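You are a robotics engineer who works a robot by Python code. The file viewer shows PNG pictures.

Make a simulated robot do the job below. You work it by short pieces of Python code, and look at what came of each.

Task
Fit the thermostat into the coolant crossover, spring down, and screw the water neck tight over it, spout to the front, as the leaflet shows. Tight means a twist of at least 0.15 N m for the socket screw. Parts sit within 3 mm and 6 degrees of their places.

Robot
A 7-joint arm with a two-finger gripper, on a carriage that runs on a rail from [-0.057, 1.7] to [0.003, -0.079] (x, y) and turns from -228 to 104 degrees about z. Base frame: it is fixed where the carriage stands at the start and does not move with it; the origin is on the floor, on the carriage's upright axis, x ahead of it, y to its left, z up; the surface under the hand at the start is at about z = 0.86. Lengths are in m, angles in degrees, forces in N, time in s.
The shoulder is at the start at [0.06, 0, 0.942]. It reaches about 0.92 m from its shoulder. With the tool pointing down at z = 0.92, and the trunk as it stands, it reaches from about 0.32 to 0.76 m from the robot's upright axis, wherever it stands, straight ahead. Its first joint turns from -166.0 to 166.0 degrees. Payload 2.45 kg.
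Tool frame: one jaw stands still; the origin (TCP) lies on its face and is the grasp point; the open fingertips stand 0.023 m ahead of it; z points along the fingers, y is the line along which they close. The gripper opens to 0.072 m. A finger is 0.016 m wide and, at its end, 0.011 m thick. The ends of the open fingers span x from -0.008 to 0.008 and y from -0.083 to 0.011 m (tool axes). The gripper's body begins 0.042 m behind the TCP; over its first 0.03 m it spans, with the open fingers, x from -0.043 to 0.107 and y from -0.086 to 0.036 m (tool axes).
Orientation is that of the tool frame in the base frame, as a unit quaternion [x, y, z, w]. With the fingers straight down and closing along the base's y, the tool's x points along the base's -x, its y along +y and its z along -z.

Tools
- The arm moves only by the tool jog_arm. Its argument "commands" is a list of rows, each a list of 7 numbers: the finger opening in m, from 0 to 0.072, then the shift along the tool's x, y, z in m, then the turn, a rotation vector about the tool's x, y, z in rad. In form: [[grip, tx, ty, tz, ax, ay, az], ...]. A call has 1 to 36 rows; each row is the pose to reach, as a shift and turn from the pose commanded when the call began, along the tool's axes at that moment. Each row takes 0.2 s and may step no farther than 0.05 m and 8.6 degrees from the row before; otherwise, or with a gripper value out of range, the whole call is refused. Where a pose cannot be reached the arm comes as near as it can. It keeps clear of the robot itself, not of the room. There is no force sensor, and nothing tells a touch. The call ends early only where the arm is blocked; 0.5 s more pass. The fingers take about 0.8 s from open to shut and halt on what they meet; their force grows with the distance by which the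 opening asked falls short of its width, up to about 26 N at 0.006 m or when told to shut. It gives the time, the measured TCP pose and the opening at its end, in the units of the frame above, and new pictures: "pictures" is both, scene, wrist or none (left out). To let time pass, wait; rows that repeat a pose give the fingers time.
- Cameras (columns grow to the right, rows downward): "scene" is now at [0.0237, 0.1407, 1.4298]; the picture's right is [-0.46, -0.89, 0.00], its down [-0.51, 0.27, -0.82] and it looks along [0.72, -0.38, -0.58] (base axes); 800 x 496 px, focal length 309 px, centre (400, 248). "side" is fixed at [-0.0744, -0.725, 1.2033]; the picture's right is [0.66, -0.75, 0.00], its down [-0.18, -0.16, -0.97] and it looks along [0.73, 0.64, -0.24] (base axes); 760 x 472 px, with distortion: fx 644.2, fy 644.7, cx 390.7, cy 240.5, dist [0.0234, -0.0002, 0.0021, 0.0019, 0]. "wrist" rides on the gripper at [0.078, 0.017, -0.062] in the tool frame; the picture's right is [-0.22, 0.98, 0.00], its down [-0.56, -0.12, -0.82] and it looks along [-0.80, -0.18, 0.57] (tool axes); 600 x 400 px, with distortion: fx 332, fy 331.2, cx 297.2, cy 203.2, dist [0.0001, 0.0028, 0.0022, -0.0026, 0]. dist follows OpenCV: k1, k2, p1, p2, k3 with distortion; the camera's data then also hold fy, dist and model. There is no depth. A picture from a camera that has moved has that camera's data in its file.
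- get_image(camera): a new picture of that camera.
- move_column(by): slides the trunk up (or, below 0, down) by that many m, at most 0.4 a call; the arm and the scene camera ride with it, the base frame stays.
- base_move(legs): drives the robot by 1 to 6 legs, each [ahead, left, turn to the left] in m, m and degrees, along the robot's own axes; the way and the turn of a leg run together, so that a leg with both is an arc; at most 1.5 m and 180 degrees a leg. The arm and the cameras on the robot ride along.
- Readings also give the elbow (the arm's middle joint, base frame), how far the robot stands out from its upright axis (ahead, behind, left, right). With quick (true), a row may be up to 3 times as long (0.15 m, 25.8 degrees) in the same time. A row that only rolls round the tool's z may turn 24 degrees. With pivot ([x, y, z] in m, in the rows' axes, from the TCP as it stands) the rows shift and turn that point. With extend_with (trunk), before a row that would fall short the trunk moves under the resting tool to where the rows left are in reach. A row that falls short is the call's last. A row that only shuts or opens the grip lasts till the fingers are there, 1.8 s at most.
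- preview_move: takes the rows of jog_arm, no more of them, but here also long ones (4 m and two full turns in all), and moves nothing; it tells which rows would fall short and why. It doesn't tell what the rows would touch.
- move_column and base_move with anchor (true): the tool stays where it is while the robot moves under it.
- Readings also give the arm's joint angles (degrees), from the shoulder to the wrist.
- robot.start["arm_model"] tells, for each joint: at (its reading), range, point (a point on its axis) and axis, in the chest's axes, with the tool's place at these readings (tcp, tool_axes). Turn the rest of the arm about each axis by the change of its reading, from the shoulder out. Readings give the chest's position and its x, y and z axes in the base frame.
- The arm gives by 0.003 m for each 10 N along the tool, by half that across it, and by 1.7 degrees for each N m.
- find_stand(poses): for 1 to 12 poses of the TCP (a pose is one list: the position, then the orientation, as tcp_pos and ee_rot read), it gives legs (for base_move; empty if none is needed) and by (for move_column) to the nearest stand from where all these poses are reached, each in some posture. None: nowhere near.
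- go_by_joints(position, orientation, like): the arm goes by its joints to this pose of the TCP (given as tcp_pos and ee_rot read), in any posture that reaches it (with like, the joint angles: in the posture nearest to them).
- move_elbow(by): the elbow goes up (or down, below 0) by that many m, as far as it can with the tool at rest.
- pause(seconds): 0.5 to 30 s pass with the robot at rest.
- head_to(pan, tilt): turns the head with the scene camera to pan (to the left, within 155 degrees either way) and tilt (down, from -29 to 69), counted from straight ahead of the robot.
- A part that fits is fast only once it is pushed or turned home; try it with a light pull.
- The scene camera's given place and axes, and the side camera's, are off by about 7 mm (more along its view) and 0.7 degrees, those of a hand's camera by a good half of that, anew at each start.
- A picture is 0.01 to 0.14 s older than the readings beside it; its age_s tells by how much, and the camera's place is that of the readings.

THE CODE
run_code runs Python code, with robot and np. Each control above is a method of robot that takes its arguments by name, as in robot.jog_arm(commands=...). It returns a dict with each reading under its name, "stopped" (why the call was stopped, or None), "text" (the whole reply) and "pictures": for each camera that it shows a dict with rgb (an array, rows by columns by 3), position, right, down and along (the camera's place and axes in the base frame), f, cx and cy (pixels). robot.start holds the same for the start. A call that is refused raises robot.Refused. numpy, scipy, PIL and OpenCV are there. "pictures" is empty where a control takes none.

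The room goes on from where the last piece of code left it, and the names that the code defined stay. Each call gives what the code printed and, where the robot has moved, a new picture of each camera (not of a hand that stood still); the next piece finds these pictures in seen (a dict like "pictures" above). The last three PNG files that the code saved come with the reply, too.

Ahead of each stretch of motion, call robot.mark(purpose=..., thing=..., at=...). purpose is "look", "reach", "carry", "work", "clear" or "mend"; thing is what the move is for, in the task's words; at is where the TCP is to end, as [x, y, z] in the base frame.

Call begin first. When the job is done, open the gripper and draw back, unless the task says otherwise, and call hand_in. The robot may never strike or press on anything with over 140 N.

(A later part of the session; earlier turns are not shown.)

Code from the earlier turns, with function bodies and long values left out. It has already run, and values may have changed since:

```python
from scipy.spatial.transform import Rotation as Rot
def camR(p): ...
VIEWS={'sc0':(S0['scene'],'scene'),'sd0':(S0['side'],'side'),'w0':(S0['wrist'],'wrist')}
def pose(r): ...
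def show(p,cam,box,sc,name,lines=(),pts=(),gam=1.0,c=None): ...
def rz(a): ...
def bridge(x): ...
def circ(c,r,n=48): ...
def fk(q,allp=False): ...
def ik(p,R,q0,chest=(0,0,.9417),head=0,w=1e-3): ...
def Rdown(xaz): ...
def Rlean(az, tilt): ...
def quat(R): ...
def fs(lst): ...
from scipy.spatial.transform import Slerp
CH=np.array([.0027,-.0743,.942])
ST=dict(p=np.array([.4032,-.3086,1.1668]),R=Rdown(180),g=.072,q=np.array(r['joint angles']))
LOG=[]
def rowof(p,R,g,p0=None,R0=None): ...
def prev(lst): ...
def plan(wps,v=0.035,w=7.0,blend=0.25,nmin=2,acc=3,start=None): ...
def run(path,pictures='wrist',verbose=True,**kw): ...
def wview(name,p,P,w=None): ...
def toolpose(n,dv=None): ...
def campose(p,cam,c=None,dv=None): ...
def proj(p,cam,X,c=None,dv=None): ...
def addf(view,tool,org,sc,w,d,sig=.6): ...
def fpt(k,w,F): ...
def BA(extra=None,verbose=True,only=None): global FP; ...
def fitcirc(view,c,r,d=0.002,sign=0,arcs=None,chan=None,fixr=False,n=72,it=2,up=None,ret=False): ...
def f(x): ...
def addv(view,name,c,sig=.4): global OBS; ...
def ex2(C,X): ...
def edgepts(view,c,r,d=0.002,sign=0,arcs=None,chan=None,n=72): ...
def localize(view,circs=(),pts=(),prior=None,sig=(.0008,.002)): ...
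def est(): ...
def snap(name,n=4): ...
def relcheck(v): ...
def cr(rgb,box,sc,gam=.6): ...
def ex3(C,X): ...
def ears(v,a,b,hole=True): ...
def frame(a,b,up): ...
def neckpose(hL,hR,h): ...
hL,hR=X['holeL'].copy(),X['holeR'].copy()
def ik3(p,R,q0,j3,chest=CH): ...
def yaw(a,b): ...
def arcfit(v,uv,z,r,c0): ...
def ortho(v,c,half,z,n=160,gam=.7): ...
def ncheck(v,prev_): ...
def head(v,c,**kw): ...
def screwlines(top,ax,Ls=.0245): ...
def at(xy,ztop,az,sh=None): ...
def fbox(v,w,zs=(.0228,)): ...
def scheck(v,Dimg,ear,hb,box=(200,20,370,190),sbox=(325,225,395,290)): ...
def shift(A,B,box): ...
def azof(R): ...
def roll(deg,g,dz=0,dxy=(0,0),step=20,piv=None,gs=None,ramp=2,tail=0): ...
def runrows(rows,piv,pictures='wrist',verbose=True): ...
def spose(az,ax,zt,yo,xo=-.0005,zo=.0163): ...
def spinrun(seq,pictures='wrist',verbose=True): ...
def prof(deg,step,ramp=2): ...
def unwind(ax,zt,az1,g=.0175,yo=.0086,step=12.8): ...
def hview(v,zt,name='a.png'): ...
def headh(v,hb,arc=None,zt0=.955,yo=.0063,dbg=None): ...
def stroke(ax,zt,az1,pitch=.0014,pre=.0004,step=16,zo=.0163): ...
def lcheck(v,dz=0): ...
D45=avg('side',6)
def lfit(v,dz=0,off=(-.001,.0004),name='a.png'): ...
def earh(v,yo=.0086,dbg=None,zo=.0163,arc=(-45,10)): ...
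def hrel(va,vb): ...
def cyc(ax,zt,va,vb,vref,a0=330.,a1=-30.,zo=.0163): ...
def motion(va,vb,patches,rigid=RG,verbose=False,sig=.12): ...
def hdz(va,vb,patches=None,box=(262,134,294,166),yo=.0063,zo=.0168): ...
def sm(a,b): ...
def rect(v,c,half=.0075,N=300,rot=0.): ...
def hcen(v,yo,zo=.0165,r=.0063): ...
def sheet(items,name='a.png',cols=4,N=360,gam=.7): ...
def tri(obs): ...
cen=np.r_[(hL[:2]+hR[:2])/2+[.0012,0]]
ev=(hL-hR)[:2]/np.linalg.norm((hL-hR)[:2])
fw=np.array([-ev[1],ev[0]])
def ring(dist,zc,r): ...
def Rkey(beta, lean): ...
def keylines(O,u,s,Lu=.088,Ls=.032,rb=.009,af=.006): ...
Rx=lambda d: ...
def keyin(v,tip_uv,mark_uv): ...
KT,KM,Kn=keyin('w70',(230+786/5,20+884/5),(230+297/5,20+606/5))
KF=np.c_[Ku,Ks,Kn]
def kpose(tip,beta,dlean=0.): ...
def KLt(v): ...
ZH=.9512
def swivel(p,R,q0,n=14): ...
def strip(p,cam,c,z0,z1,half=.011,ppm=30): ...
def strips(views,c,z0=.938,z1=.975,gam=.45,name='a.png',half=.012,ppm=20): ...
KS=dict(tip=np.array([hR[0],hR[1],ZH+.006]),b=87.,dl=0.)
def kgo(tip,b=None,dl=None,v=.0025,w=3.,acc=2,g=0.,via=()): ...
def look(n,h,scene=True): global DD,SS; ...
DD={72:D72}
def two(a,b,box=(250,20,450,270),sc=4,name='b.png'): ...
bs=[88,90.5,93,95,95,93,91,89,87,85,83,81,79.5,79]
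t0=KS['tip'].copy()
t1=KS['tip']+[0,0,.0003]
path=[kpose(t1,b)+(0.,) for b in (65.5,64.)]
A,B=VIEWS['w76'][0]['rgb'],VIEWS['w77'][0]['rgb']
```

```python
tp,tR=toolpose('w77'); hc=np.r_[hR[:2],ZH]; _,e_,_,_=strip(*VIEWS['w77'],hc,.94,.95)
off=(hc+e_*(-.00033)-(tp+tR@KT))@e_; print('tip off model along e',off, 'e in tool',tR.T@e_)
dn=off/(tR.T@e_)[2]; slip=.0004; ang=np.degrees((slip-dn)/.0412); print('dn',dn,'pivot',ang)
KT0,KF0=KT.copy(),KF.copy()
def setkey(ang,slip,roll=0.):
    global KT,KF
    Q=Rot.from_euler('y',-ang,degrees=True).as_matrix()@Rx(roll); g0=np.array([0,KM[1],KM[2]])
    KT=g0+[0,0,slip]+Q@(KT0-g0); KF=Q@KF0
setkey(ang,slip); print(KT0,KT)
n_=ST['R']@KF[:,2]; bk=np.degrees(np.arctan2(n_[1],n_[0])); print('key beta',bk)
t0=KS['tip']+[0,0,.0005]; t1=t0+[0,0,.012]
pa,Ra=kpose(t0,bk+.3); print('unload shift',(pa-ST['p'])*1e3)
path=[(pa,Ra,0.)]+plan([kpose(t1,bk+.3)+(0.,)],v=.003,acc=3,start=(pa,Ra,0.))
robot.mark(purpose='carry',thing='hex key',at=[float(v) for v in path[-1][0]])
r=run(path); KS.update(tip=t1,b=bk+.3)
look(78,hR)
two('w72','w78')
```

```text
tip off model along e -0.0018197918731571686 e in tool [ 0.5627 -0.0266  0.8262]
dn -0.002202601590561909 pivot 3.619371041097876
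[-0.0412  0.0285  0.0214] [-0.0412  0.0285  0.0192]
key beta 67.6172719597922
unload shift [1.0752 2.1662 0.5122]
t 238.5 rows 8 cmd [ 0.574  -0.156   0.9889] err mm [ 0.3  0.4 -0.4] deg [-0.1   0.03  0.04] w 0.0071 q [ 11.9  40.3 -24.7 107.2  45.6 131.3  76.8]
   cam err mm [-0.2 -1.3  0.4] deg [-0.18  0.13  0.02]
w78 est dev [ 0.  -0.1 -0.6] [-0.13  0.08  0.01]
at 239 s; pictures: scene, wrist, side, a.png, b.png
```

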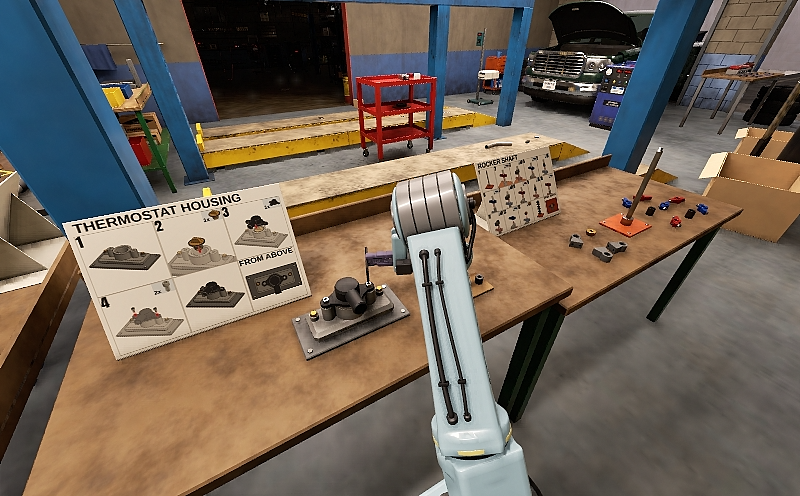

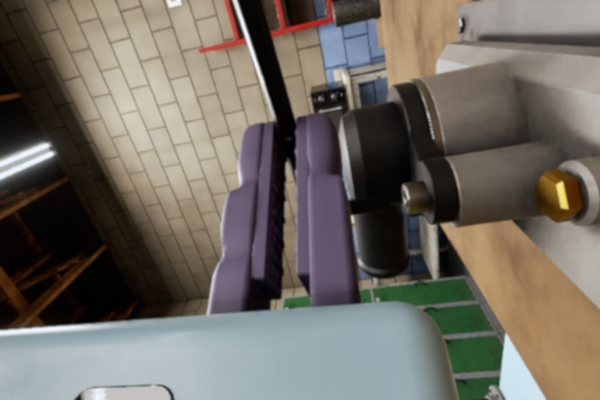

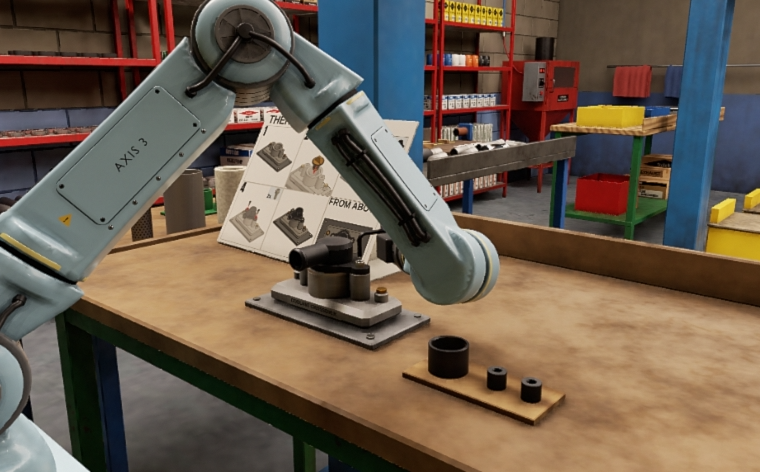

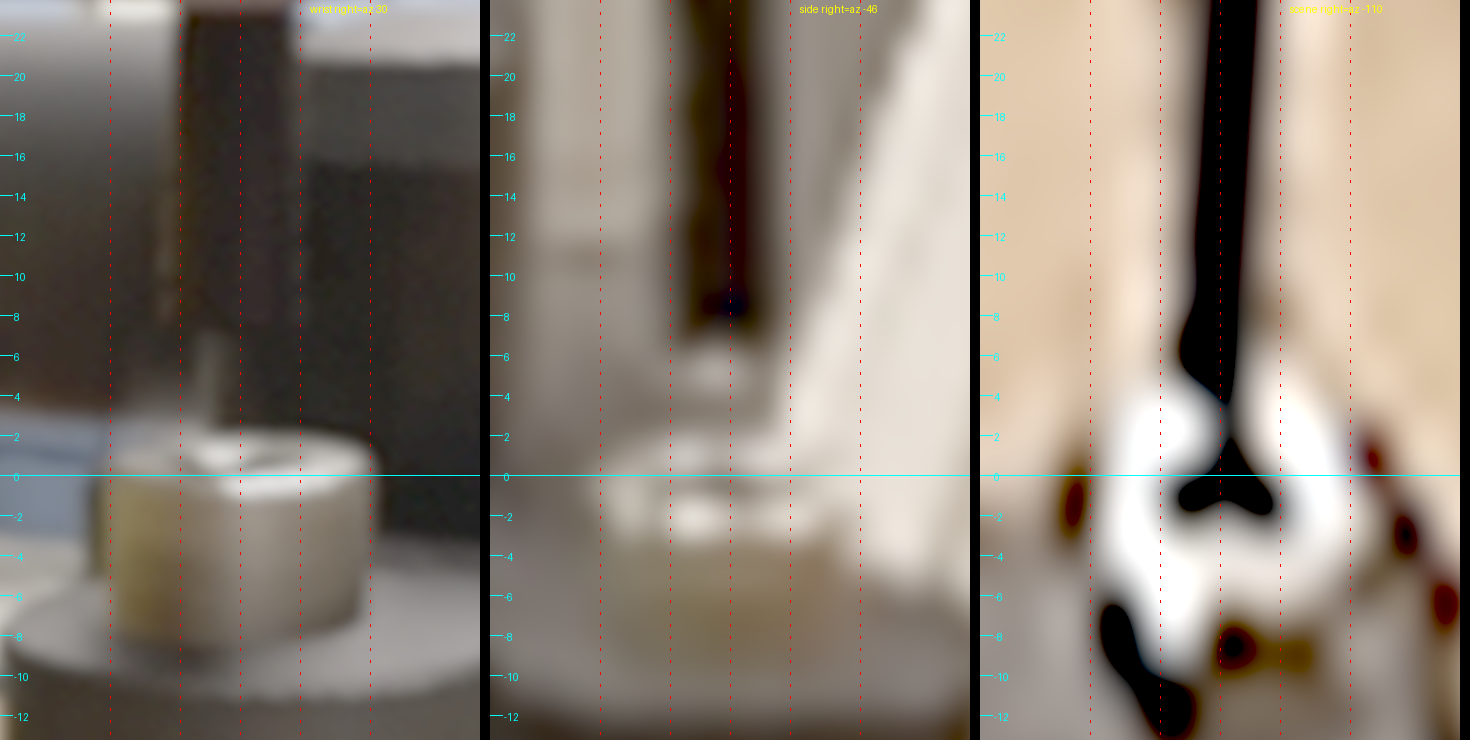

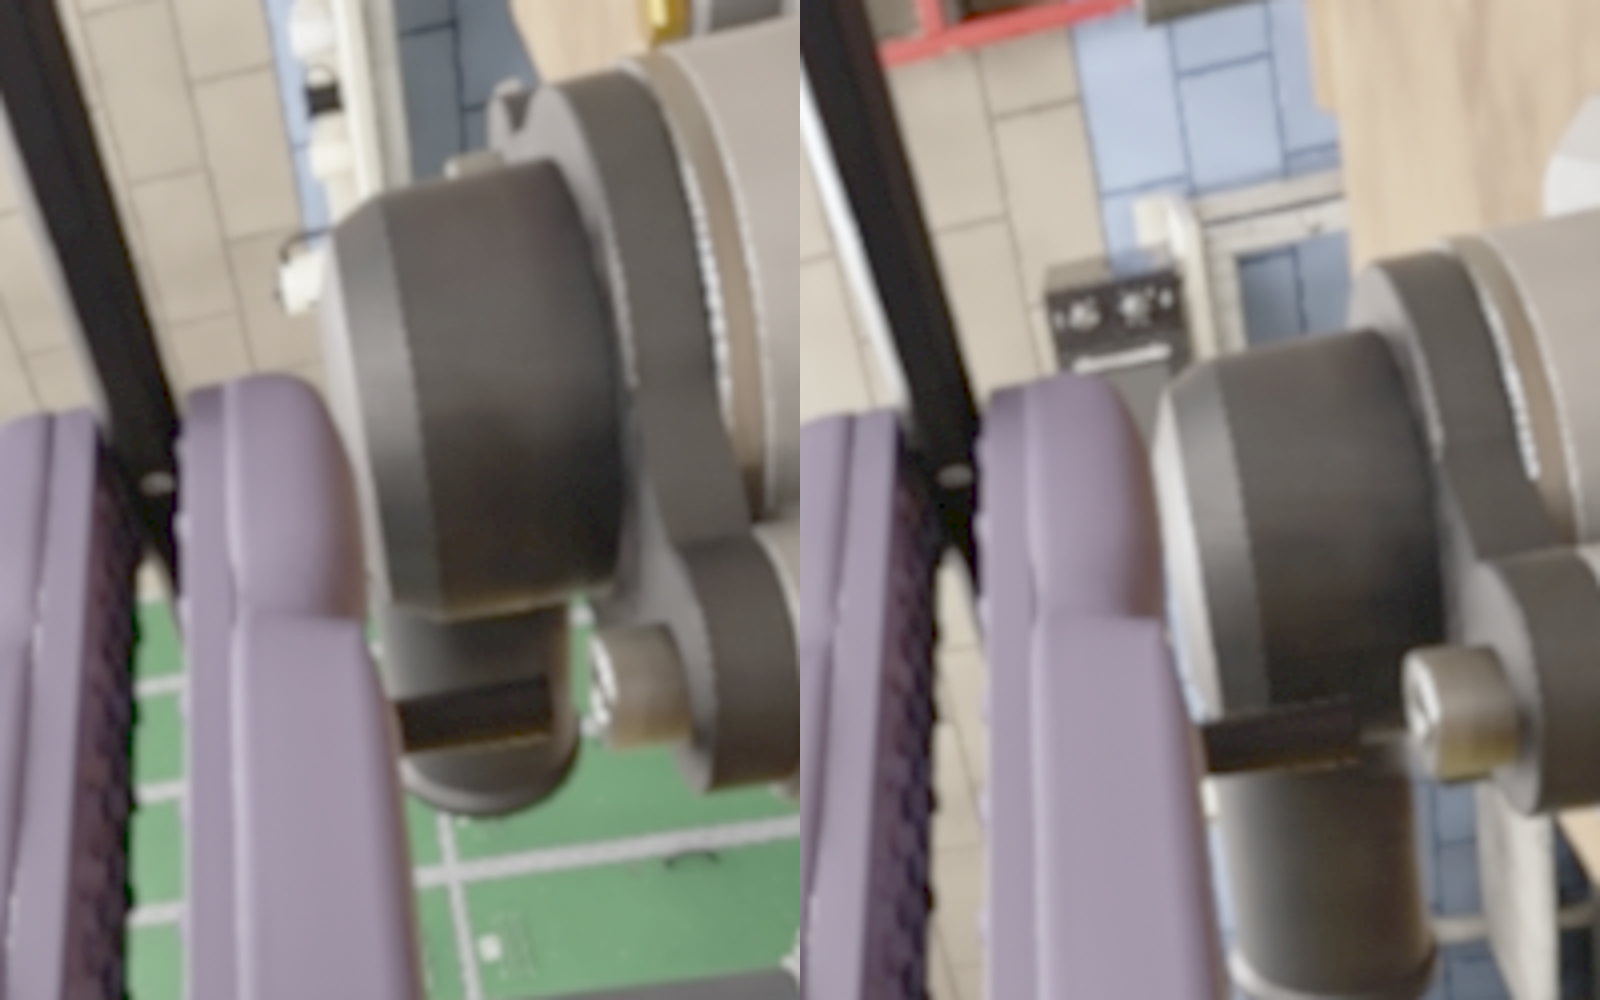

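```python
BL=-46.
tipL=np.array([hL[0],hL[1]+.0003,ZH+.006])
pL,RL=kpose(tipL,BL)
def bodypts(p,R):
    P=[KT,KT-KF[:,1]*.0316,KT-KF[:,1]*.0316+KF[:,0]*.09]+[np.array([x,y,z]) for x in(-.043,.107) for y in(-.086,.036) for z in(-.042,-.072)]+[np.array([.12,y,z]) for y in(0,.045) for z in(-.05,-.1)]
    return np.array([p+R@a for a in P])
best=[]
for azm in (80,100,120):
  for back in (0,20,35):
    Rm=Rot.from_euler('y',back,degrees=True).as_matrix()@Rdown(azm)
    a=np.degrees(Rot.from_matrix(ST['R'].T@Rm).magnitude()); b=np.degrees(Rot.from_matrix(RL.T@Rm).magnitude()); print(azm,back,round(a),round(b),np.round(Rm[:,2],2))
Rm=Rot.from_euler('y',15,degrees=True).as_matrix()@Rdown(100)
sl=lambda Ra,Rb,f: Slerp([0,1],Rot.from_matrix([Ra,Rb]))(f).as_matrix()
wps=[(ST['p']+[0,0,.04],sl(ST['R'],Rm,.08),0.,.015),(np.array([.52,-.07,1.06]),Rm,0.),(pL+[0,0,.045],sl(RL,Rm,.08),0.),(pL,RL,0.,.012)]
path=plan(wps,v=.03,w=8.,blend=.8)
print(len(path)); q=ST['q'].copy(); pp=(ST['p'],ST['R'])
for i,(p,R,g) in enumerate(path):
    q,e=ik(p,R,q,chest=CH,w=1e-2); B=bodypts(p,R); st=np.degrees(Rot.from_matrix(pp[1].T@R).magnitude()); pp=(p,R)
    if i%3==0 or i==len(path)-1: print(i,np.round(q),round(e,2),'step',round(st,1),'key low',round(B[:3,2].min(),3),'body low',round(B[3:,2].min(),3),'maxx',round(B[:,0].max(),2),'wrist',np.round(fk(q,True)[2][5]+CH,2))
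```

```text
80 0 129 152 [ 0.  0. -1.]
80 20 122 145 [-0.34  0.   -0.94]
80 35 119 141 [-0.57  0.   -0.82]
100 0 142 138 [ 0.  0. -1.]
100 20 133 134 [-0.34  0.   -0.94]
100 35 128 131 [-0.57  0.   -0.82]
120 0 156 125 [ 0.  0. -1.]
120 20 145 123 [-0.34  0.   -0.94]
120 35 138 123 [-0.57  0.   -0.82]
40
0 [ 12.  40. -24. 106.  44. 131.  77.] 0.0 step 1.6 key low 0.963 body low 0.952 maxx 0.66 wrist [ 0.5  -0.32  1.  ]
3 [ 15.  38. -20.  99.  33. 132.  74.] 0.0 step 5.8 key low 0.983 body low 0.984 maxx 0.68 wrist [ 0.53 -0.32  1.04]
6 [ 17.  37. -13.  90.  17. 132.  67.] 0.0 step 7.5 key low 0.99 body low 1.001 maxx 0.69 wrist [ 0.56 -0.31  1.09]
9 [ 16.  35.  -7.  84.   1. 131.  60.] 0.0 step 7.9 key low 0.993 body low 1.017 maxx 0.7 wrist [ 0.59 -0.27  1.13]
12 [ 13.  32.  -4.  81. -12. 127.  53.] 0.0 step 7.9 key low 1.001 body low 1.038 maxx 0.68 wrist [ 0.61 -0.22  1.17]
15 [  7.  28.  -2.  81. -23. 119.  49.] 0.0 step 7.8 key low 1.013 body low 1.062 maxx 0.64 wrist [ 0.6  -0.15  1.21]
18 [  1.  24.  -0.  85. -34. 111.  46.] 0.0 step 7.5 key low 1.026 body low 1.081 maxx 0.59 wrist [ 0.58 -0.08  1.23]
21 [ -6.  23.   1.  88. -49. 108.  41.] 0.0 step 7.7 key low 1.028 body low 1.065 maxx 0.59 wrist [ 0.57 -0.01  1.22]
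24 [-13.  24.   1.  92. -65. 108.  36.] 0.0 step 7.9 key low 1.019 body low 1.03 maxx 0.58 wrist [0.55 0.05 1.19]
27 [-20.  23.   1. 100. -81. 106.  33.] 0.0 step 7.9 key low 1.015 body low 1.0 maxx 0.57 wrist [0.52 0.1  1.15]
30 [-26.  23.   0. 110. -96. 103.  32.] 0.0 step 7.8 key low 1.017 body low 0.982 maxx 0.55 wrist [0.47 0.12 1.11]
33 [ -30.   23.   -1.  121. -111.  100.   33.] 0.0 step 6.8 key low 1.006 body low 0.973 maxx 0.55 wrist [0.43 0.13 1.06]
36 [ -32.   25.   -2.  129. -123.   99.   37.] 0.0 step 4.2 key low 0.98 body low 0.959 maxx 0.54 wrist [0.39 0.12 1.02]
39 [ -33.   27.   -3.  133. -130.  100.   40.] 0.0 step 1.1 key low 0.957 body low 0.943 maxx 0.54 wrist [0.38 0.11 0.99]
at 239 s; pictures: none, as the robot has not moved
```

```python
def cloud():
    P=[KT-KF[:,1]*s for s in np.linspace(0,.0316,6)]+[KT-KF[:,1]*.0316+KF[:,0]*s for s in np.linspace(0,.09,12)]
    K=np.array(P)
    F=np.array([[x,y,z] for x in(-.008,0,.008) for y in(.011,-.018) for z in np.linspace(.023,-.042,8)])
    B=np.array([[x,y,z] for x in np.linspace(-.043,.107,11) for y in np.linspace(-.086,.036,9) for z in(-.042,-.072)]+[[x,y,z] for x in (.06,.09,.12) for y in(0,.045) for z in(-.05,-.1)])
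    return K,F,B
def dneck(P):
    r=np.linalg.norm(P[:,:2]-cen,axis=1)
    d1=np.hypot(np.maximum(r-.0275,0),np.maximum(P[:,2]-.971,0))
    s=(P[:,:2]-cen)@fw; lat=np.hypot((P[:,:2]-cen)@ev,P[:,2]-.959); rr=np.where(s>.066,.016,.0145)
    d2=np.where((s>0)&(s<.076),lat-rr,np.hypot(np.maximum(lat-rr,0),np.maximum(s-.076,-s)))
    d3=np.hypot(np.maximum(r-.068,0),np.maximum(P[:,2]-.943,0))
    return np.minimum(d1,d2),d3
def clear(path,every=1):
    K,F,B=cloud(); out=[]
    for p,R,*_ in path[::every]:
        a=dneck(p+K@R.T)[0].min()-.0035; b=dneck(p+F@R.T)[0].min(); d=dneck(p+B@R.T); out.append([a,b,min(d[0].min(),d[1].min())])
    return np.round(np.array(out)*1e3).astype(int)
tipL=np.array([hL[0],hL[1]+.0003,ZH+.008]); pL,RL=kpose(tipL,BL)
Rm=Rot.from_euler('y',20,degrees=True).as_matrix()@Rdown(100)
wps=[(ST['p']+[0,-.003,.04],sl(ST['R'],Rm,.14),0.,.02),(np.array([.52,-.07,1.06]),Rm,0.),(pL+[0,0,.04],sl(RL,Rm,.13),0.),(pL,RL,0.,.016)]
path=plan(wps,v=.03,w=8.4,blend=.8,acc=3)
print(len(path),max(np.degrees(Rot.from_matrix(a[1].T@b[1]).magnitude()) for a,b in zip(path[:-1],path[1:])))
print(clear(path).T)
print(clear([kpose([hL[0],hL[1],ZH-.004],b) for b in (-44,-48,-55,-70,-80)]).T)
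print(robot.preview_move(commands=[rowof(*a) for a in path])['text'])
print([round((p+R@KT)[2],3) for p,R,g in path])
```

```text
35 8.213236997420612
[[ 22  26  31  36  39  41  42  43  43  43  43  44  44  45  47  49  52  53  54  55  54  52  48  44  42  40  39  38  37  33  27  21  19  16  13]
 [ 43  45  49  52  52  52  50  50  49  49  50  51  53  55  56  57  58  58  57  55  53  51  49  48  46  45  44  43  42  40  36  29  20  14  11]
 [ 47  54  65  73  79  83  86  89  92  95  98  98  99 101 104 106 109 110 107 103  98  94  90  87  84  82  80  78  74  69  62  53  44  39  37]]
[[ 2  1  1 14 21]
 [ 3  6 10 22 29]
 [34 36 40 44 46]]
would fall short: row 24, 25, 26, 27, 28, 29, 30, 31, 32, 33, 34, 35 (row 24: joint 5, 7 at its end (1 is at the shoulder); short by 0.002 m and 81.0 degrees; another posture of the arm reaches the last pose; with extend_with the robot looks for a place from which the rows are in reach)
[np.float64(0.963), np.float64(0.97), np.float64(0.978), np.float64(0.984), np.float64(0.988), np.float64(0.99), np.float64(0.991), np.float64(0.992), np.float64(0.994), np.float64(0.996), np.float64(0.999), np.float64(1.003), np.float64(1.007), np.float64(1.012), np.float64(1.016), np.float64(1.021), np.float64(1.025), np.float64(1.027), np.float64(1.029), np.float64(1.029), np.float64(1.029), np.float64(1.028), np.float64(1.027), np.float64(1.025), np.float64(1.023), np.float64(1.021), np.float64(1.019), np.float64(1.015), np.float64(1.012), np.float64(1.006), np.float64(0.998), np.float64(0.988), np.float64(0.974), np.float64(0.964), np.float64(0.959)]
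at 239 s; pictures: scene, wrist, side
```

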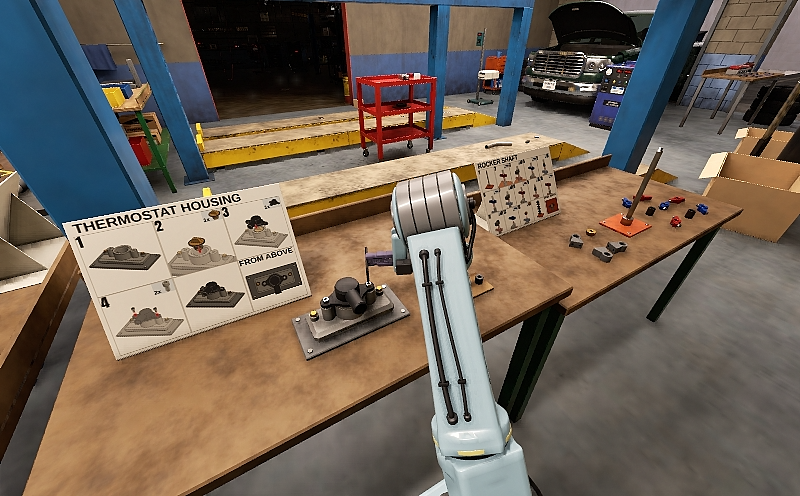

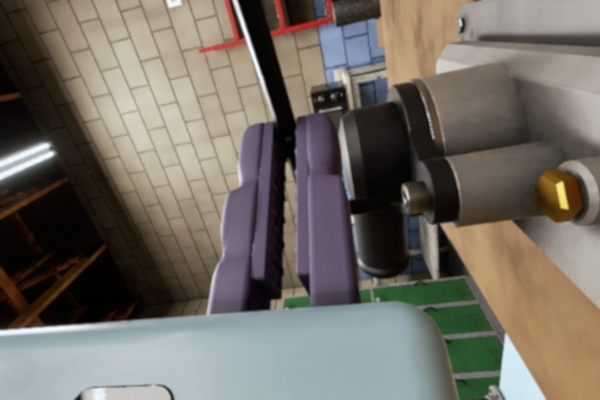

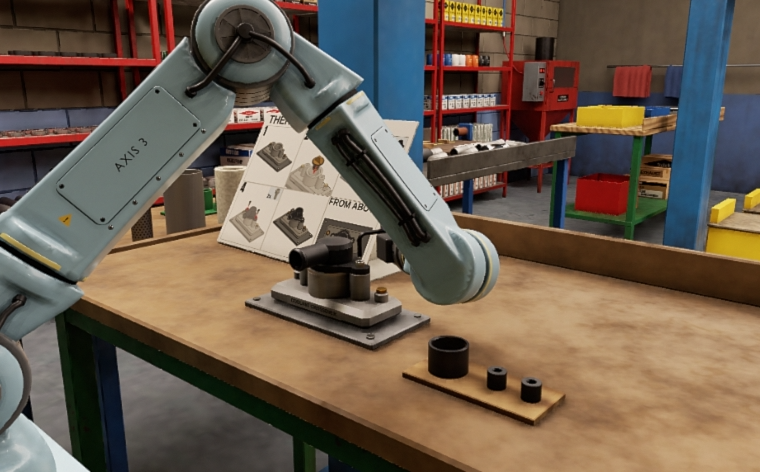

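```python
def rowsof(path):
    rows=[]; pr=np.zeros(3)
    for a in path:
        r_=rowof(*a); rv=np.array(r_[4:]); n_=np.linalg.norm(rv)
        if n_>1e-6:
            alt=rv*(1-2*np.pi/n_)
            if np.linalg.norm(alt-pr)<np.linalg.norm(rv-pr): rv=alt
        pr=rv; rows.append(r_[:4]+[float(v) for v in rv])
    return rows
rows=rowsof(path); A=np.array(rows)
print(np.round(np.degrees(np.linalg.norm(np.diff(A[:,4:],axis=0),axis=1)),1), np.degrees(np.linalg.norm(A[-1,4:])))
print(robot.preview_move(commands=rows)['text'])
```

```text
[ 5.5  8.2  8.2  8.2  8.2  8.2  8.2  8.2  8.2  8.2  8.2  8.2  8.2  8.1  8.   8.   8.1  8.4  8.8  9.1  9.3  9.4  9.6  9.8 10.  10.2 10.5 10.8 11.1
 11.2 11.4 11.6  7.9  4. ] 246.08272804020777
every row is in reach
at 239 s; pictures: scene, wrist, side
```

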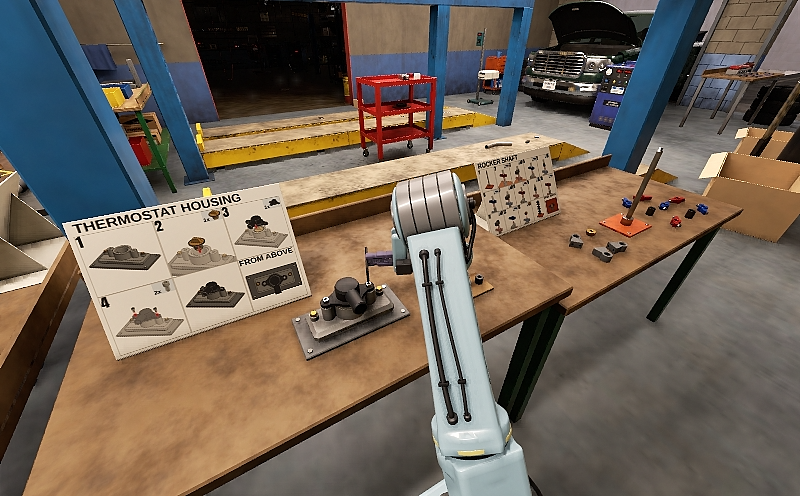

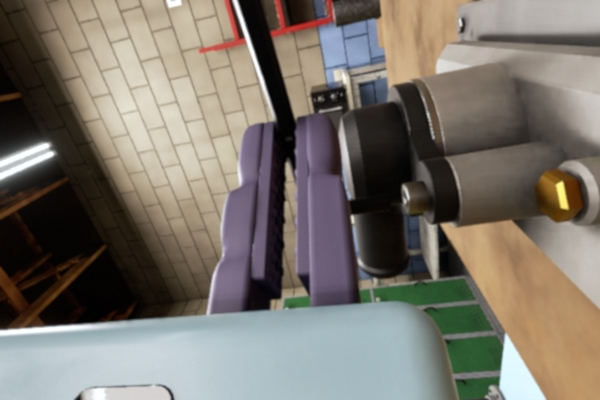

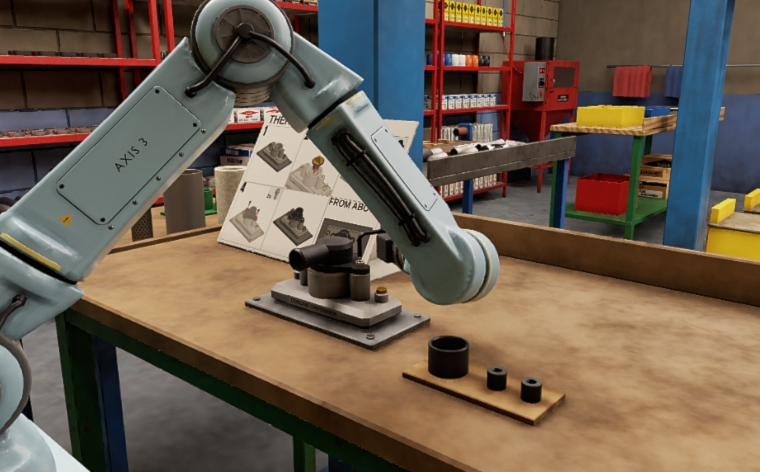

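```python
_rowof=rowof
def run(path,pictures='wrist',verbose=True,**kw):
    r=robot.jog_arm(commands=rowsof(path),pictures=pictures,**kw)
    p,R=pose(r); ST['q']=np.array(r['joint angles']); ST['r']=r
    if r['stopped']: print('STOPPED',r['text'])
    ST['p'],ST['R'],ST['g']=np.array(path[-1][0]),path[-1][1],path[-1][2]
    e=p-ST['p']; er=np.degrees(Rot.from_matrix(R@ST['R'].T).as_rotvec()); wp=r['pictures'].get('wrist')
    LOG.append(dict(cmd=(ST['p'].copy(),ST['R'].copy()),read=(p,R),cam=None if wp is None else (np.array(wp['position']),camR(wp)),w=r['width'],q=ST['q'],t=r['time_s']))
    if verbose: print('t',r['time_s'],'rows',len(path),'cmd',ST['p'],'err mm',np.round(e*1e3,1),'deg',np.round(er,2),'w',r['width'],'q',ST['q'])
    return r
robot.mark(purpose='carry',thing='hex key',at=[float(v) for v in pL])
try:
    r=run(path)
except robot.Refused as ex:
    print('refused',ex)
    r=run(plan(wps[:2],v=.03,w=8.2,blend=.8,acc=2)); snap('w79',6)
    if not r['stopped']: r=run(plan(wps[2:],v=.03,w=8.2,blend=.8,acc=2))
KS.update(tip=tipL,b=BL)
look(80,hL)
show(*VIEWS['w80'],(270,80,490,280),5,'b.png',KLt('w80')+[circ([hL[0],hL[1],ZH],.0065),circ(hL,.0142)],gam=.5)
```

```text
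t 246.0 rows 35 cmd [ 0.4981 -0.0306  0.9885] err mm [ 0.9 -2.  -0.7] deg [-0.04  0.1   0.05] w 0.0071 q [ -28.1   27.1    1.8  132.6 -131.7  103.    37.4]
w80 est dev [ 0.9 -1.4 -0.3] [-0.07  0.08  0.04]
at 246 s; pictures: scene, wrist, side, a.png, b.png
```

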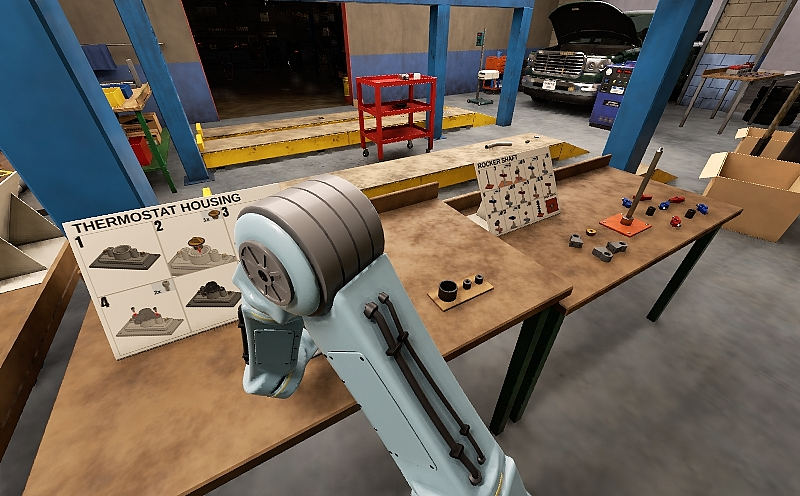

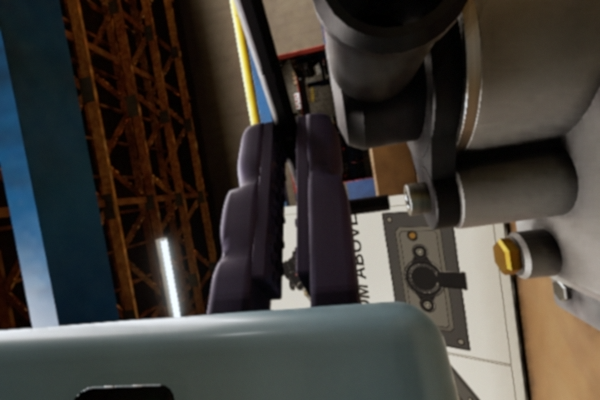

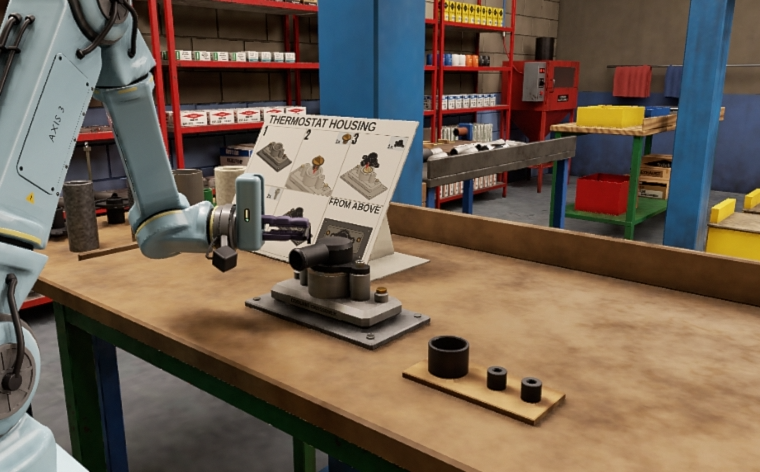

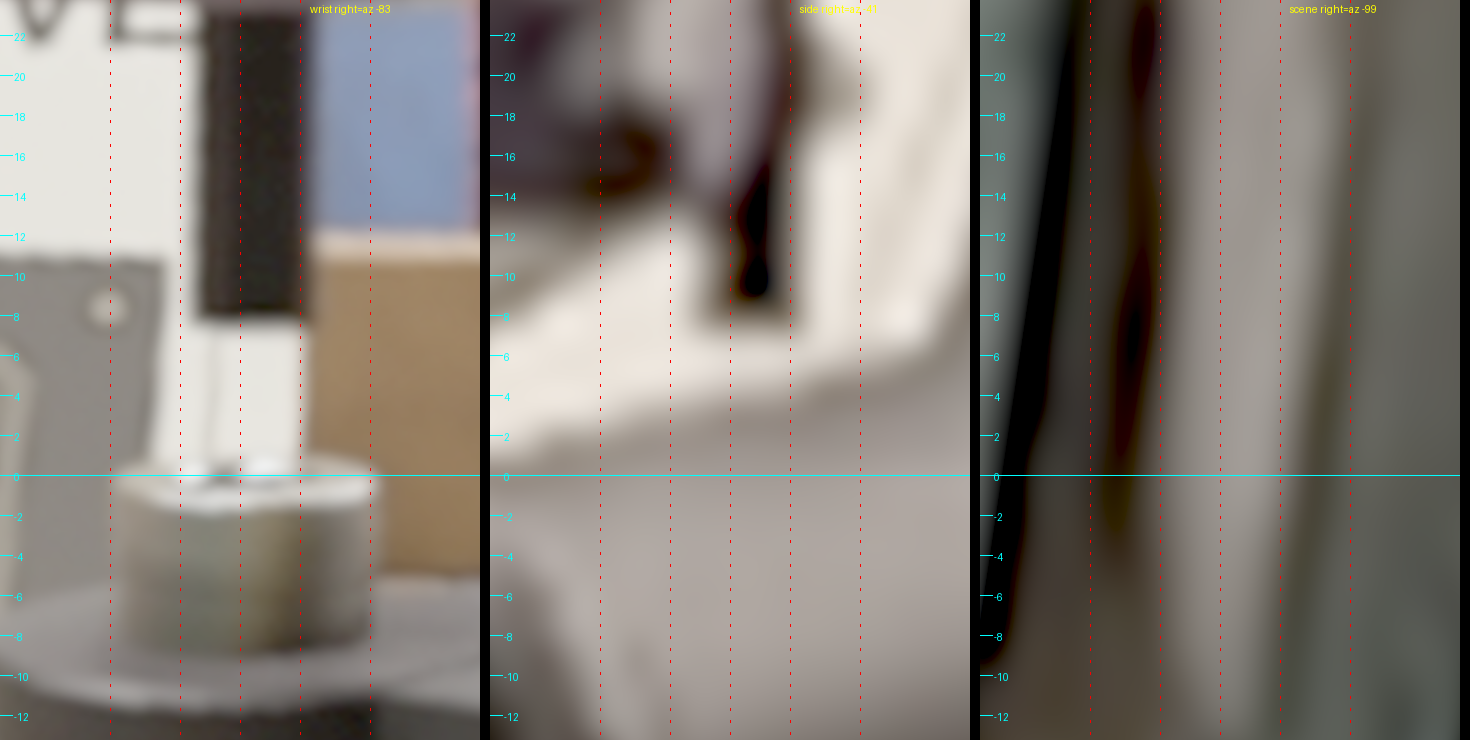

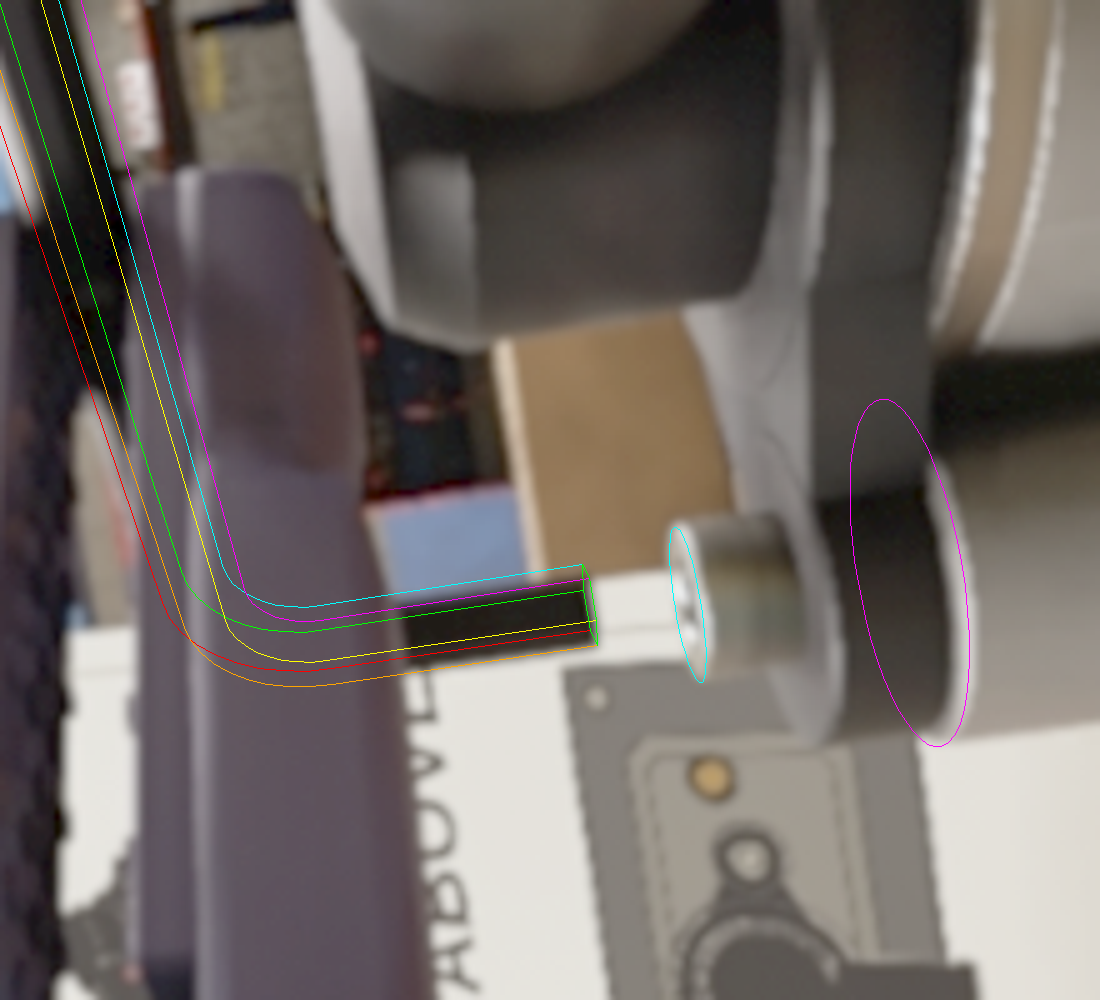

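```python
hc=np.r_[hL[:2],ZH]
strips([(D45,'side'),(DD[80],'side')],hc,z0=.955,z1=.995,half=.022,ppm=17,gam=.7,name='a.png')
def edges(p,cam,c,z0,z1,half,lin=2.2):
    im,e,xs,zs=strip(p,cam,c,z0,z1,half,ppm=10); g=((im/255)**lin).mean((0,2))**(1/lin); dv=np.gradient(g)
    pk=[i for i in range(2,len(g)-2) if abs(dv[i])>=abs(dv[i-1]) and abs(dv[i])>abs(dv[i+1]) and abs(dv[i])>.25*abs(dv).max()]
    return [(round(xs[i]*1e3,1),round(dv[i]*100,2)) for i in pk]
for z in (.970,.975,.98,.985): print('D45',z,edges(D45,'side',hc,z,z+.004,.022))
print('key now',edges(DD[80],'side',hc,.9595,.9625,.008))
print('key in right socket',edges(DD[75],'side',np.r_[hR[:2],ZH],.963,.970,.008),edges(DD[78],'side',np.r_[hR[:2],ZH],.963,.970,.008))
print('wrist key',edges(*VIEWS['w80'],hc,.9635,.968,.008),'head',edges(*VIEWS['w80'],hc,.9465,.9495,.009))
print('left boss',edges(DD[80],'side',hc,.905,.920,.02),'right boss',edges(DD[80],'side',np.r_[hR[:2],ZH],.905,.920,.02))
```

```text
D45 0.97 [(np.float64(-19.7), np.float64(0.45)), (np.float64(-17.6), np.float64(-0.89)), (np.float64(-10.9), np.float64(0.54)), (np.float64(-9.0), np.float64(-0.62)), (np.float64(-6.3), np.float64(0.99)), (np.float64(1.1), np.float64(-0.52)), (np.float64(2.9), np.float64(0.93)), (np.float64(6.1), np.float64(-1.06)), (np.float64(10.2), np.float64(-0.27)), (np.float64(12.2), np.float64(0.38)), (np.float64(16.4), np.float64(0.58)), (np.float64(19.3), np.float64(-0.41))]
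D45 0.975 [(np.float64(-21.1), np.float64(0.83)), (np.float64(-18.1), np.float64(-1.32)), (np.float64(-6.0), np.float64(1.49)), (np.float64(1.5), np.float64(1.28)), (np.float64(6.1), np.float64(-3.24))]
D45 0.98 [(np.float64(-19.3), np.float64(-1.32)), (np.float64(-6.0), np.float64(0.89)), (np.float64(-2.8), np.float64(2.07)), (np.float64(6.2), np.float64(-3.23))]
D45 0.985 [(np.float64(-19.5), np.float64(-1.11)), (np.float64(-5.9), np.float64(2.51)), (np.float64(6.3), np.float64(-3.35)), (np.float64(19.6), np.float64(1.48))]
key now [(np.float64(-1.7), np.float64(-3.23)), (np.float64(3.8), np.float64(3.97))]
key in right socket [(np.float64(-2.7), np.float64(-1.85)), (np.float64(2.8), np.float64(1.49)), (np.float64(6.8), np.float64(1.99))] [(np.float64(-3.6), np.float64(-1.49)), (np.float64(2.7), np.float64(1.52)), (np.float64(6.8), np.float64(1.99))]
wrist key [(np.float64(-2.4), np.float64(-6.2)), (np.float64(3.8), np.float64(2.33))] head [(np.float64(-6.6), np.float64(0.42)), (np.float64(-5.7), np.float64(-0.42)), (np.float64(-2.0), np.float64(0.19)), (np.float64(1.1), np.float64(-0.45)), (np.float64(2.2), np.float64(-0.54)), (np.float64(4.7), np.float64(0.48)), (np.float64(5.7), np.float64(0.56)), (np.float64(7.1), np.float64(-0.77))]
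left boss [(np.float64(-16.9), np.float64(-0.43)), (np.float64(-14.7), np.float64(0.24)), (np.float64(-12.1), np.float64(-0.36)), (np.float64(-6.5), np.float64(-0.22)), (np.float64(-2.5), np.float64(0.78)), (np.float64(0.1), np.float64(-0.28))] right boss [(np.float64(-14.5), np.float64(0.44)), (np.float64(13.9), np.float64(1.1))]
at 246 s; pictures: a.png
```

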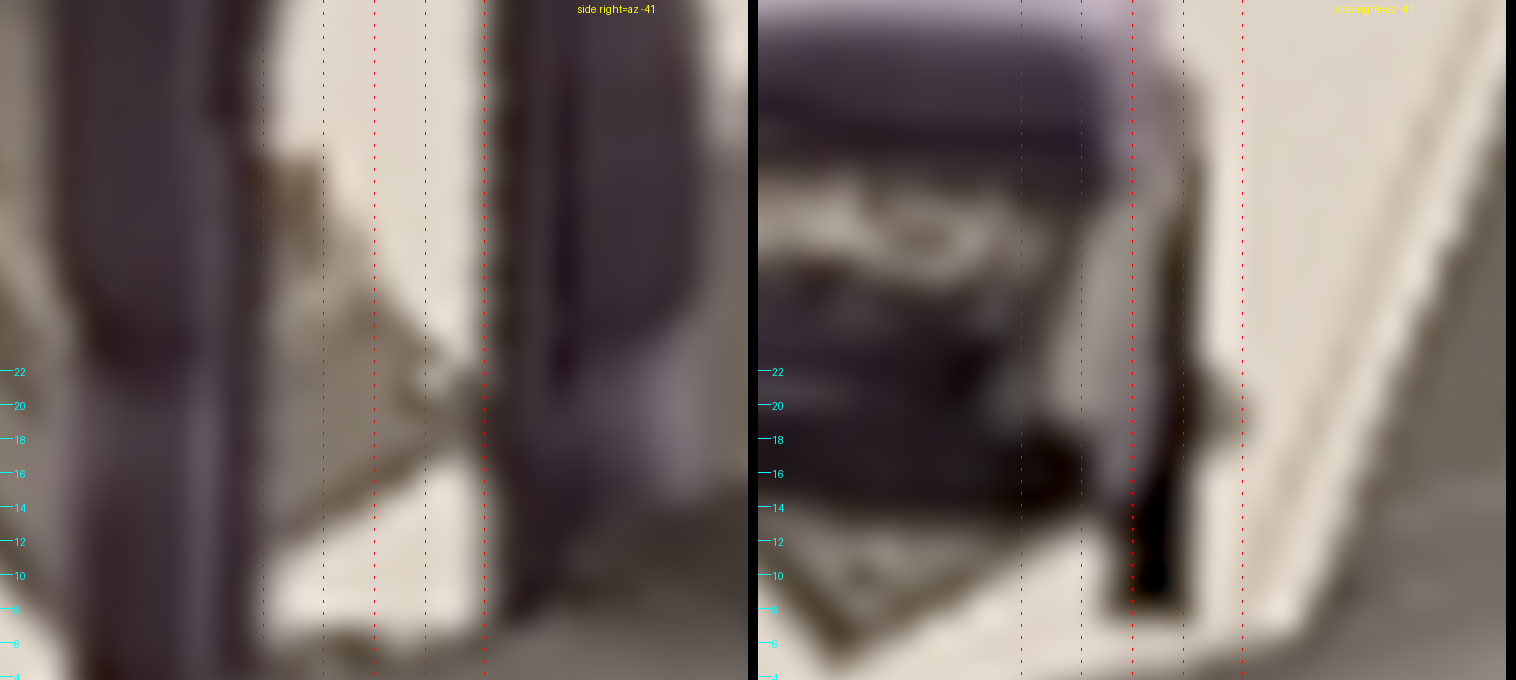

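```python
t1=KS['tip']+[-.0011,.0001,-.0090]
robot.mark(purpose='carry',thing='hex key',at=[float(v) for v in kpose(t1,-45)[0]])
r=kgo(t1,b=-45.,via=[(t1+[0,0,.004],-45.)],v=.003)
look(81,hL,scene=False)
print('hand in side',shift(DD[80]['rgb'],DD[81]['rgb'],(262,212,300,240)),shift(DD[80]['rgb'],DD[81]['rgb'],(236,176,262,250)))
print('wrist key',edges(*VIEWS['w81'],hc,.955,.962,.008),'head',edges(*VIEWS['w81'],hc,.9465,.9495,.009))
strips([(DD[80],'side'),(DD[81],'side')],hc,z0=.955,z1=.995,half=.022,ppm=17,gam=.7,name='b.png')
```

```text
t 247.2 rows 5 cmd [ 0.4972 -0.0312  0.9795] err mm [-0.2  0.1  1.1] deg [ 0.06 -0.39 -0.27] w 0.0076 q [ -28.1   28.2    1.9  133.5 -132.7  103.4   39.7]
w81 est dev [-0.3 -0.3  0.3] [ 0.13 -0.42 -0.31]
hand in side (array([-0.82,  5.5 ]), 0.891) (array([-0.59,  6.14]), 0.971)
wrist key [(np.float64(-3.7), np.float64(-5.23)), (np.float64(2.5), np.float64(5.7)), (np.float64(3.7), np.float64(-3.42))] head [(np.float64(-6.8), np.float64(0.53)), (np.float64(-5.8), np.float64(-0.47)), (np.float64(-3.5), np.float64(-0.38)), (np.float64(-1.8), np.float64(0.2)), (np.float64(-0.9), np.float64(-0.19)), (np.float64(1.2), np.float64(-0.4)), (np.float64(2.0), np.float64(-0.5)), (np.float64(5.1), np.float64(0.62)), (np.float64(7.0), np.float64(-0.54))]
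at 247 s; pictures: scene, wrist, side, a.png, b.png
```

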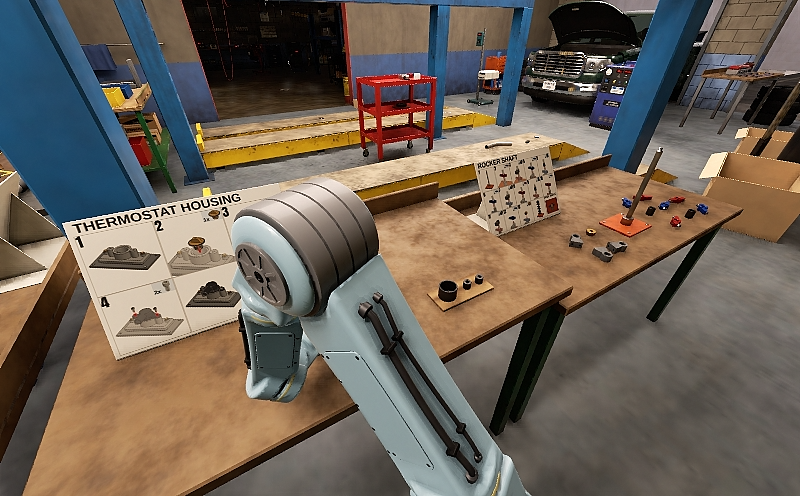

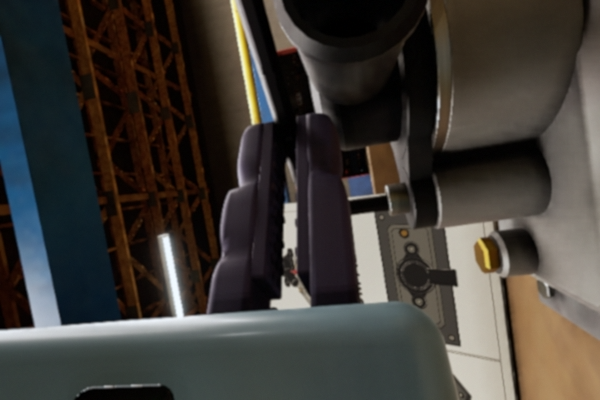

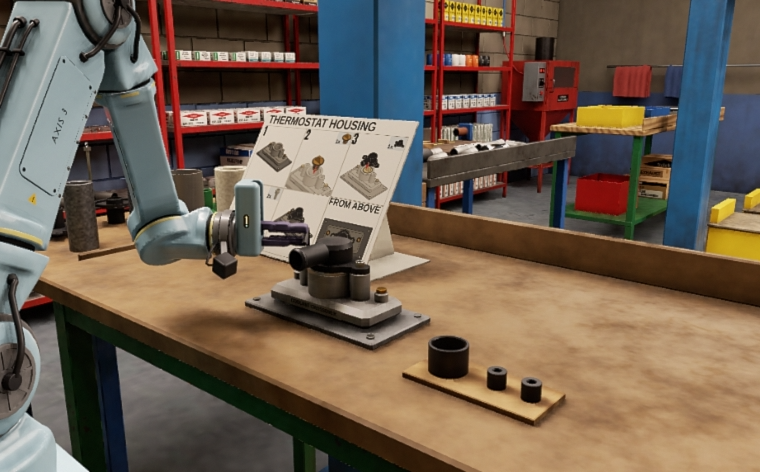

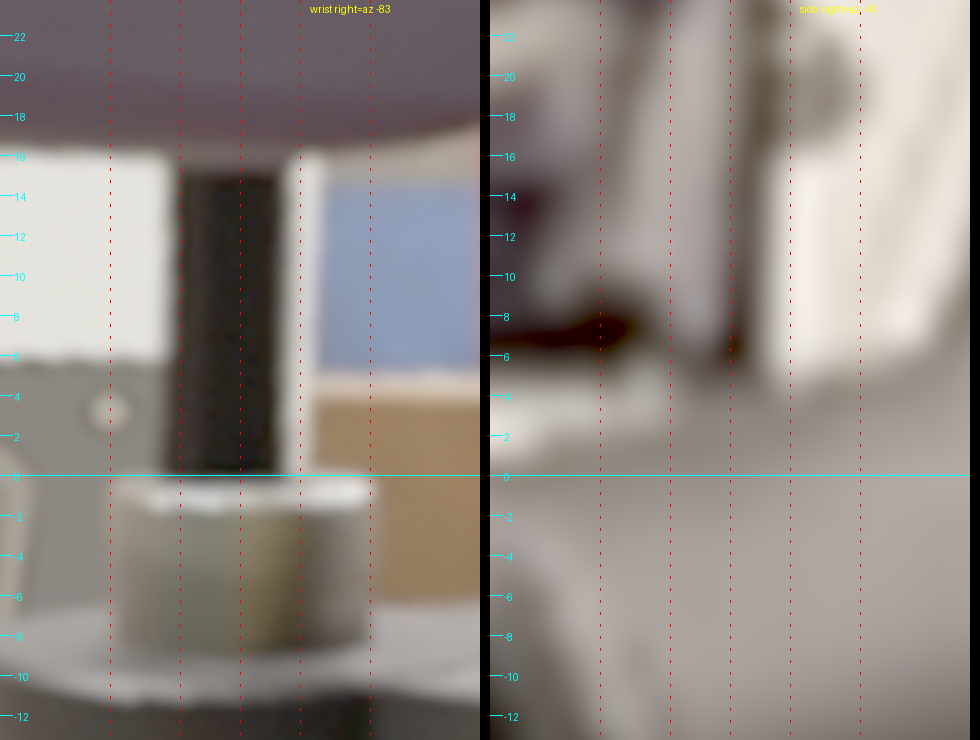

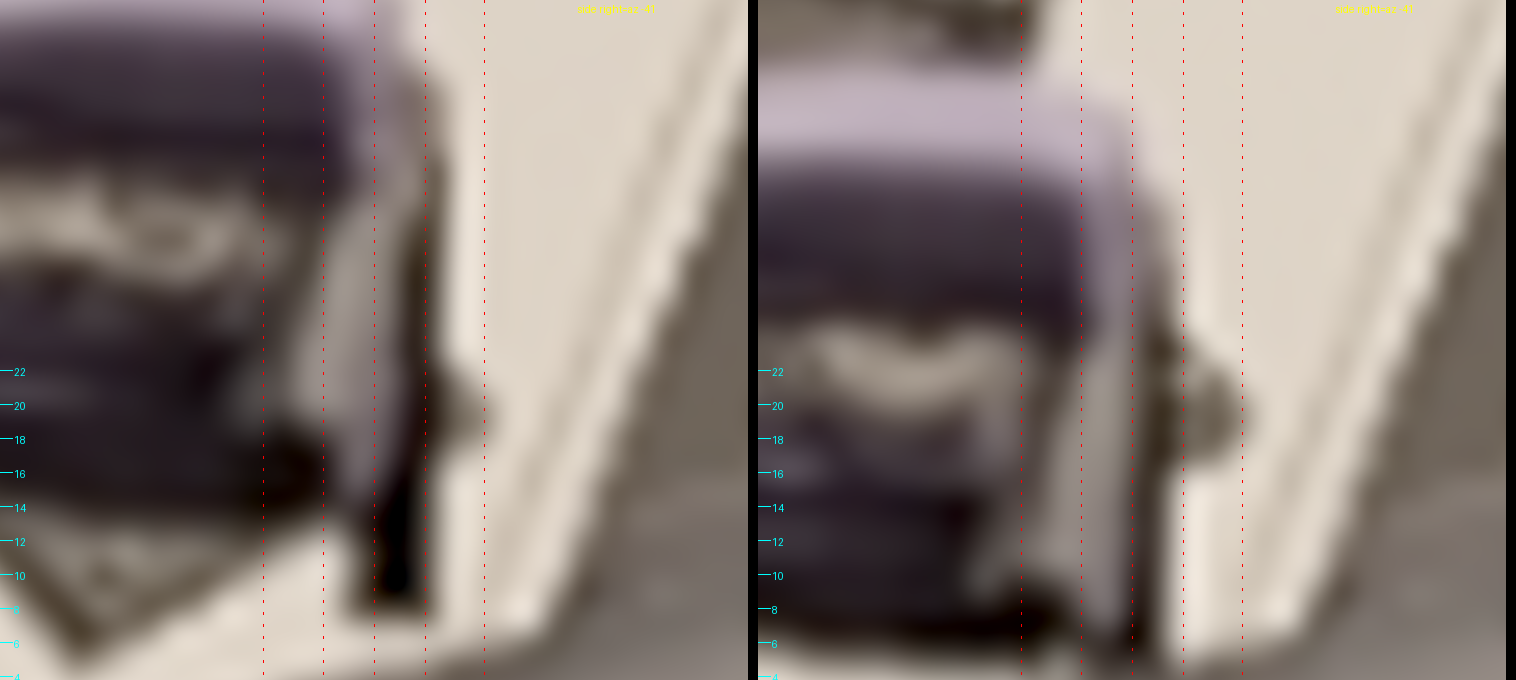

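```python
t0=KS['tip'].copy(); t1=t0+[0,-.0009,-.0014]
path=[kpose(t0+[0,-.0006,.0003],-44.5)+(0.,),kpose(t0+[0,-.0009,-.0004],-44)+(0.,),kpose(t1,-44.5)+(0.,)]+[kpose(t1,b)+(0.,) for b in (-46,-47.5,-49,-50.5,-52,-53.5,-55,-56)]
robot.mark(purpose='work',thing='hex key',at=[float(v) for v in path[-1][0]])
r=run(path); KS.update(tip=t1,b=-56.)
look(82,hL,scene=False)
print('wrist key',edges(*VIEWS['w82'],hc,.953,.958,.008),'head',edges(*VIEWS['w82'],hc,.9465,.9495,.009))
two('w81','w82')
```

```text
t 249.8 rows 11 cmd [ 0.4955 -0.0237  0.9781] err mm [ 0.8 -0.1 -0.2] deg [-0.15 -0.02 -0.05] w 0.0072 q [ -30.2   31.1    1.3  126.8 -123.2  108.5   33. ]
w82 est dev [ 0.3  0.1 -0.6] [-0.06 -0.03 -0.07]
wrist key [(np.float64(-2.8), np.float64(-1.84)), (np.float64(3.4), np.float64(2.5))] head [(np.float64(-6.5), np.float64(0.48)), (np.float64(-5.5), np.float64(-0.46)), (np.float64(2.7), np.float64(-0.46)), (np.float64(6.7), np.float64(1.25))]
at 250 s; pictures: scene, wrist, side, a.png, b.png
```

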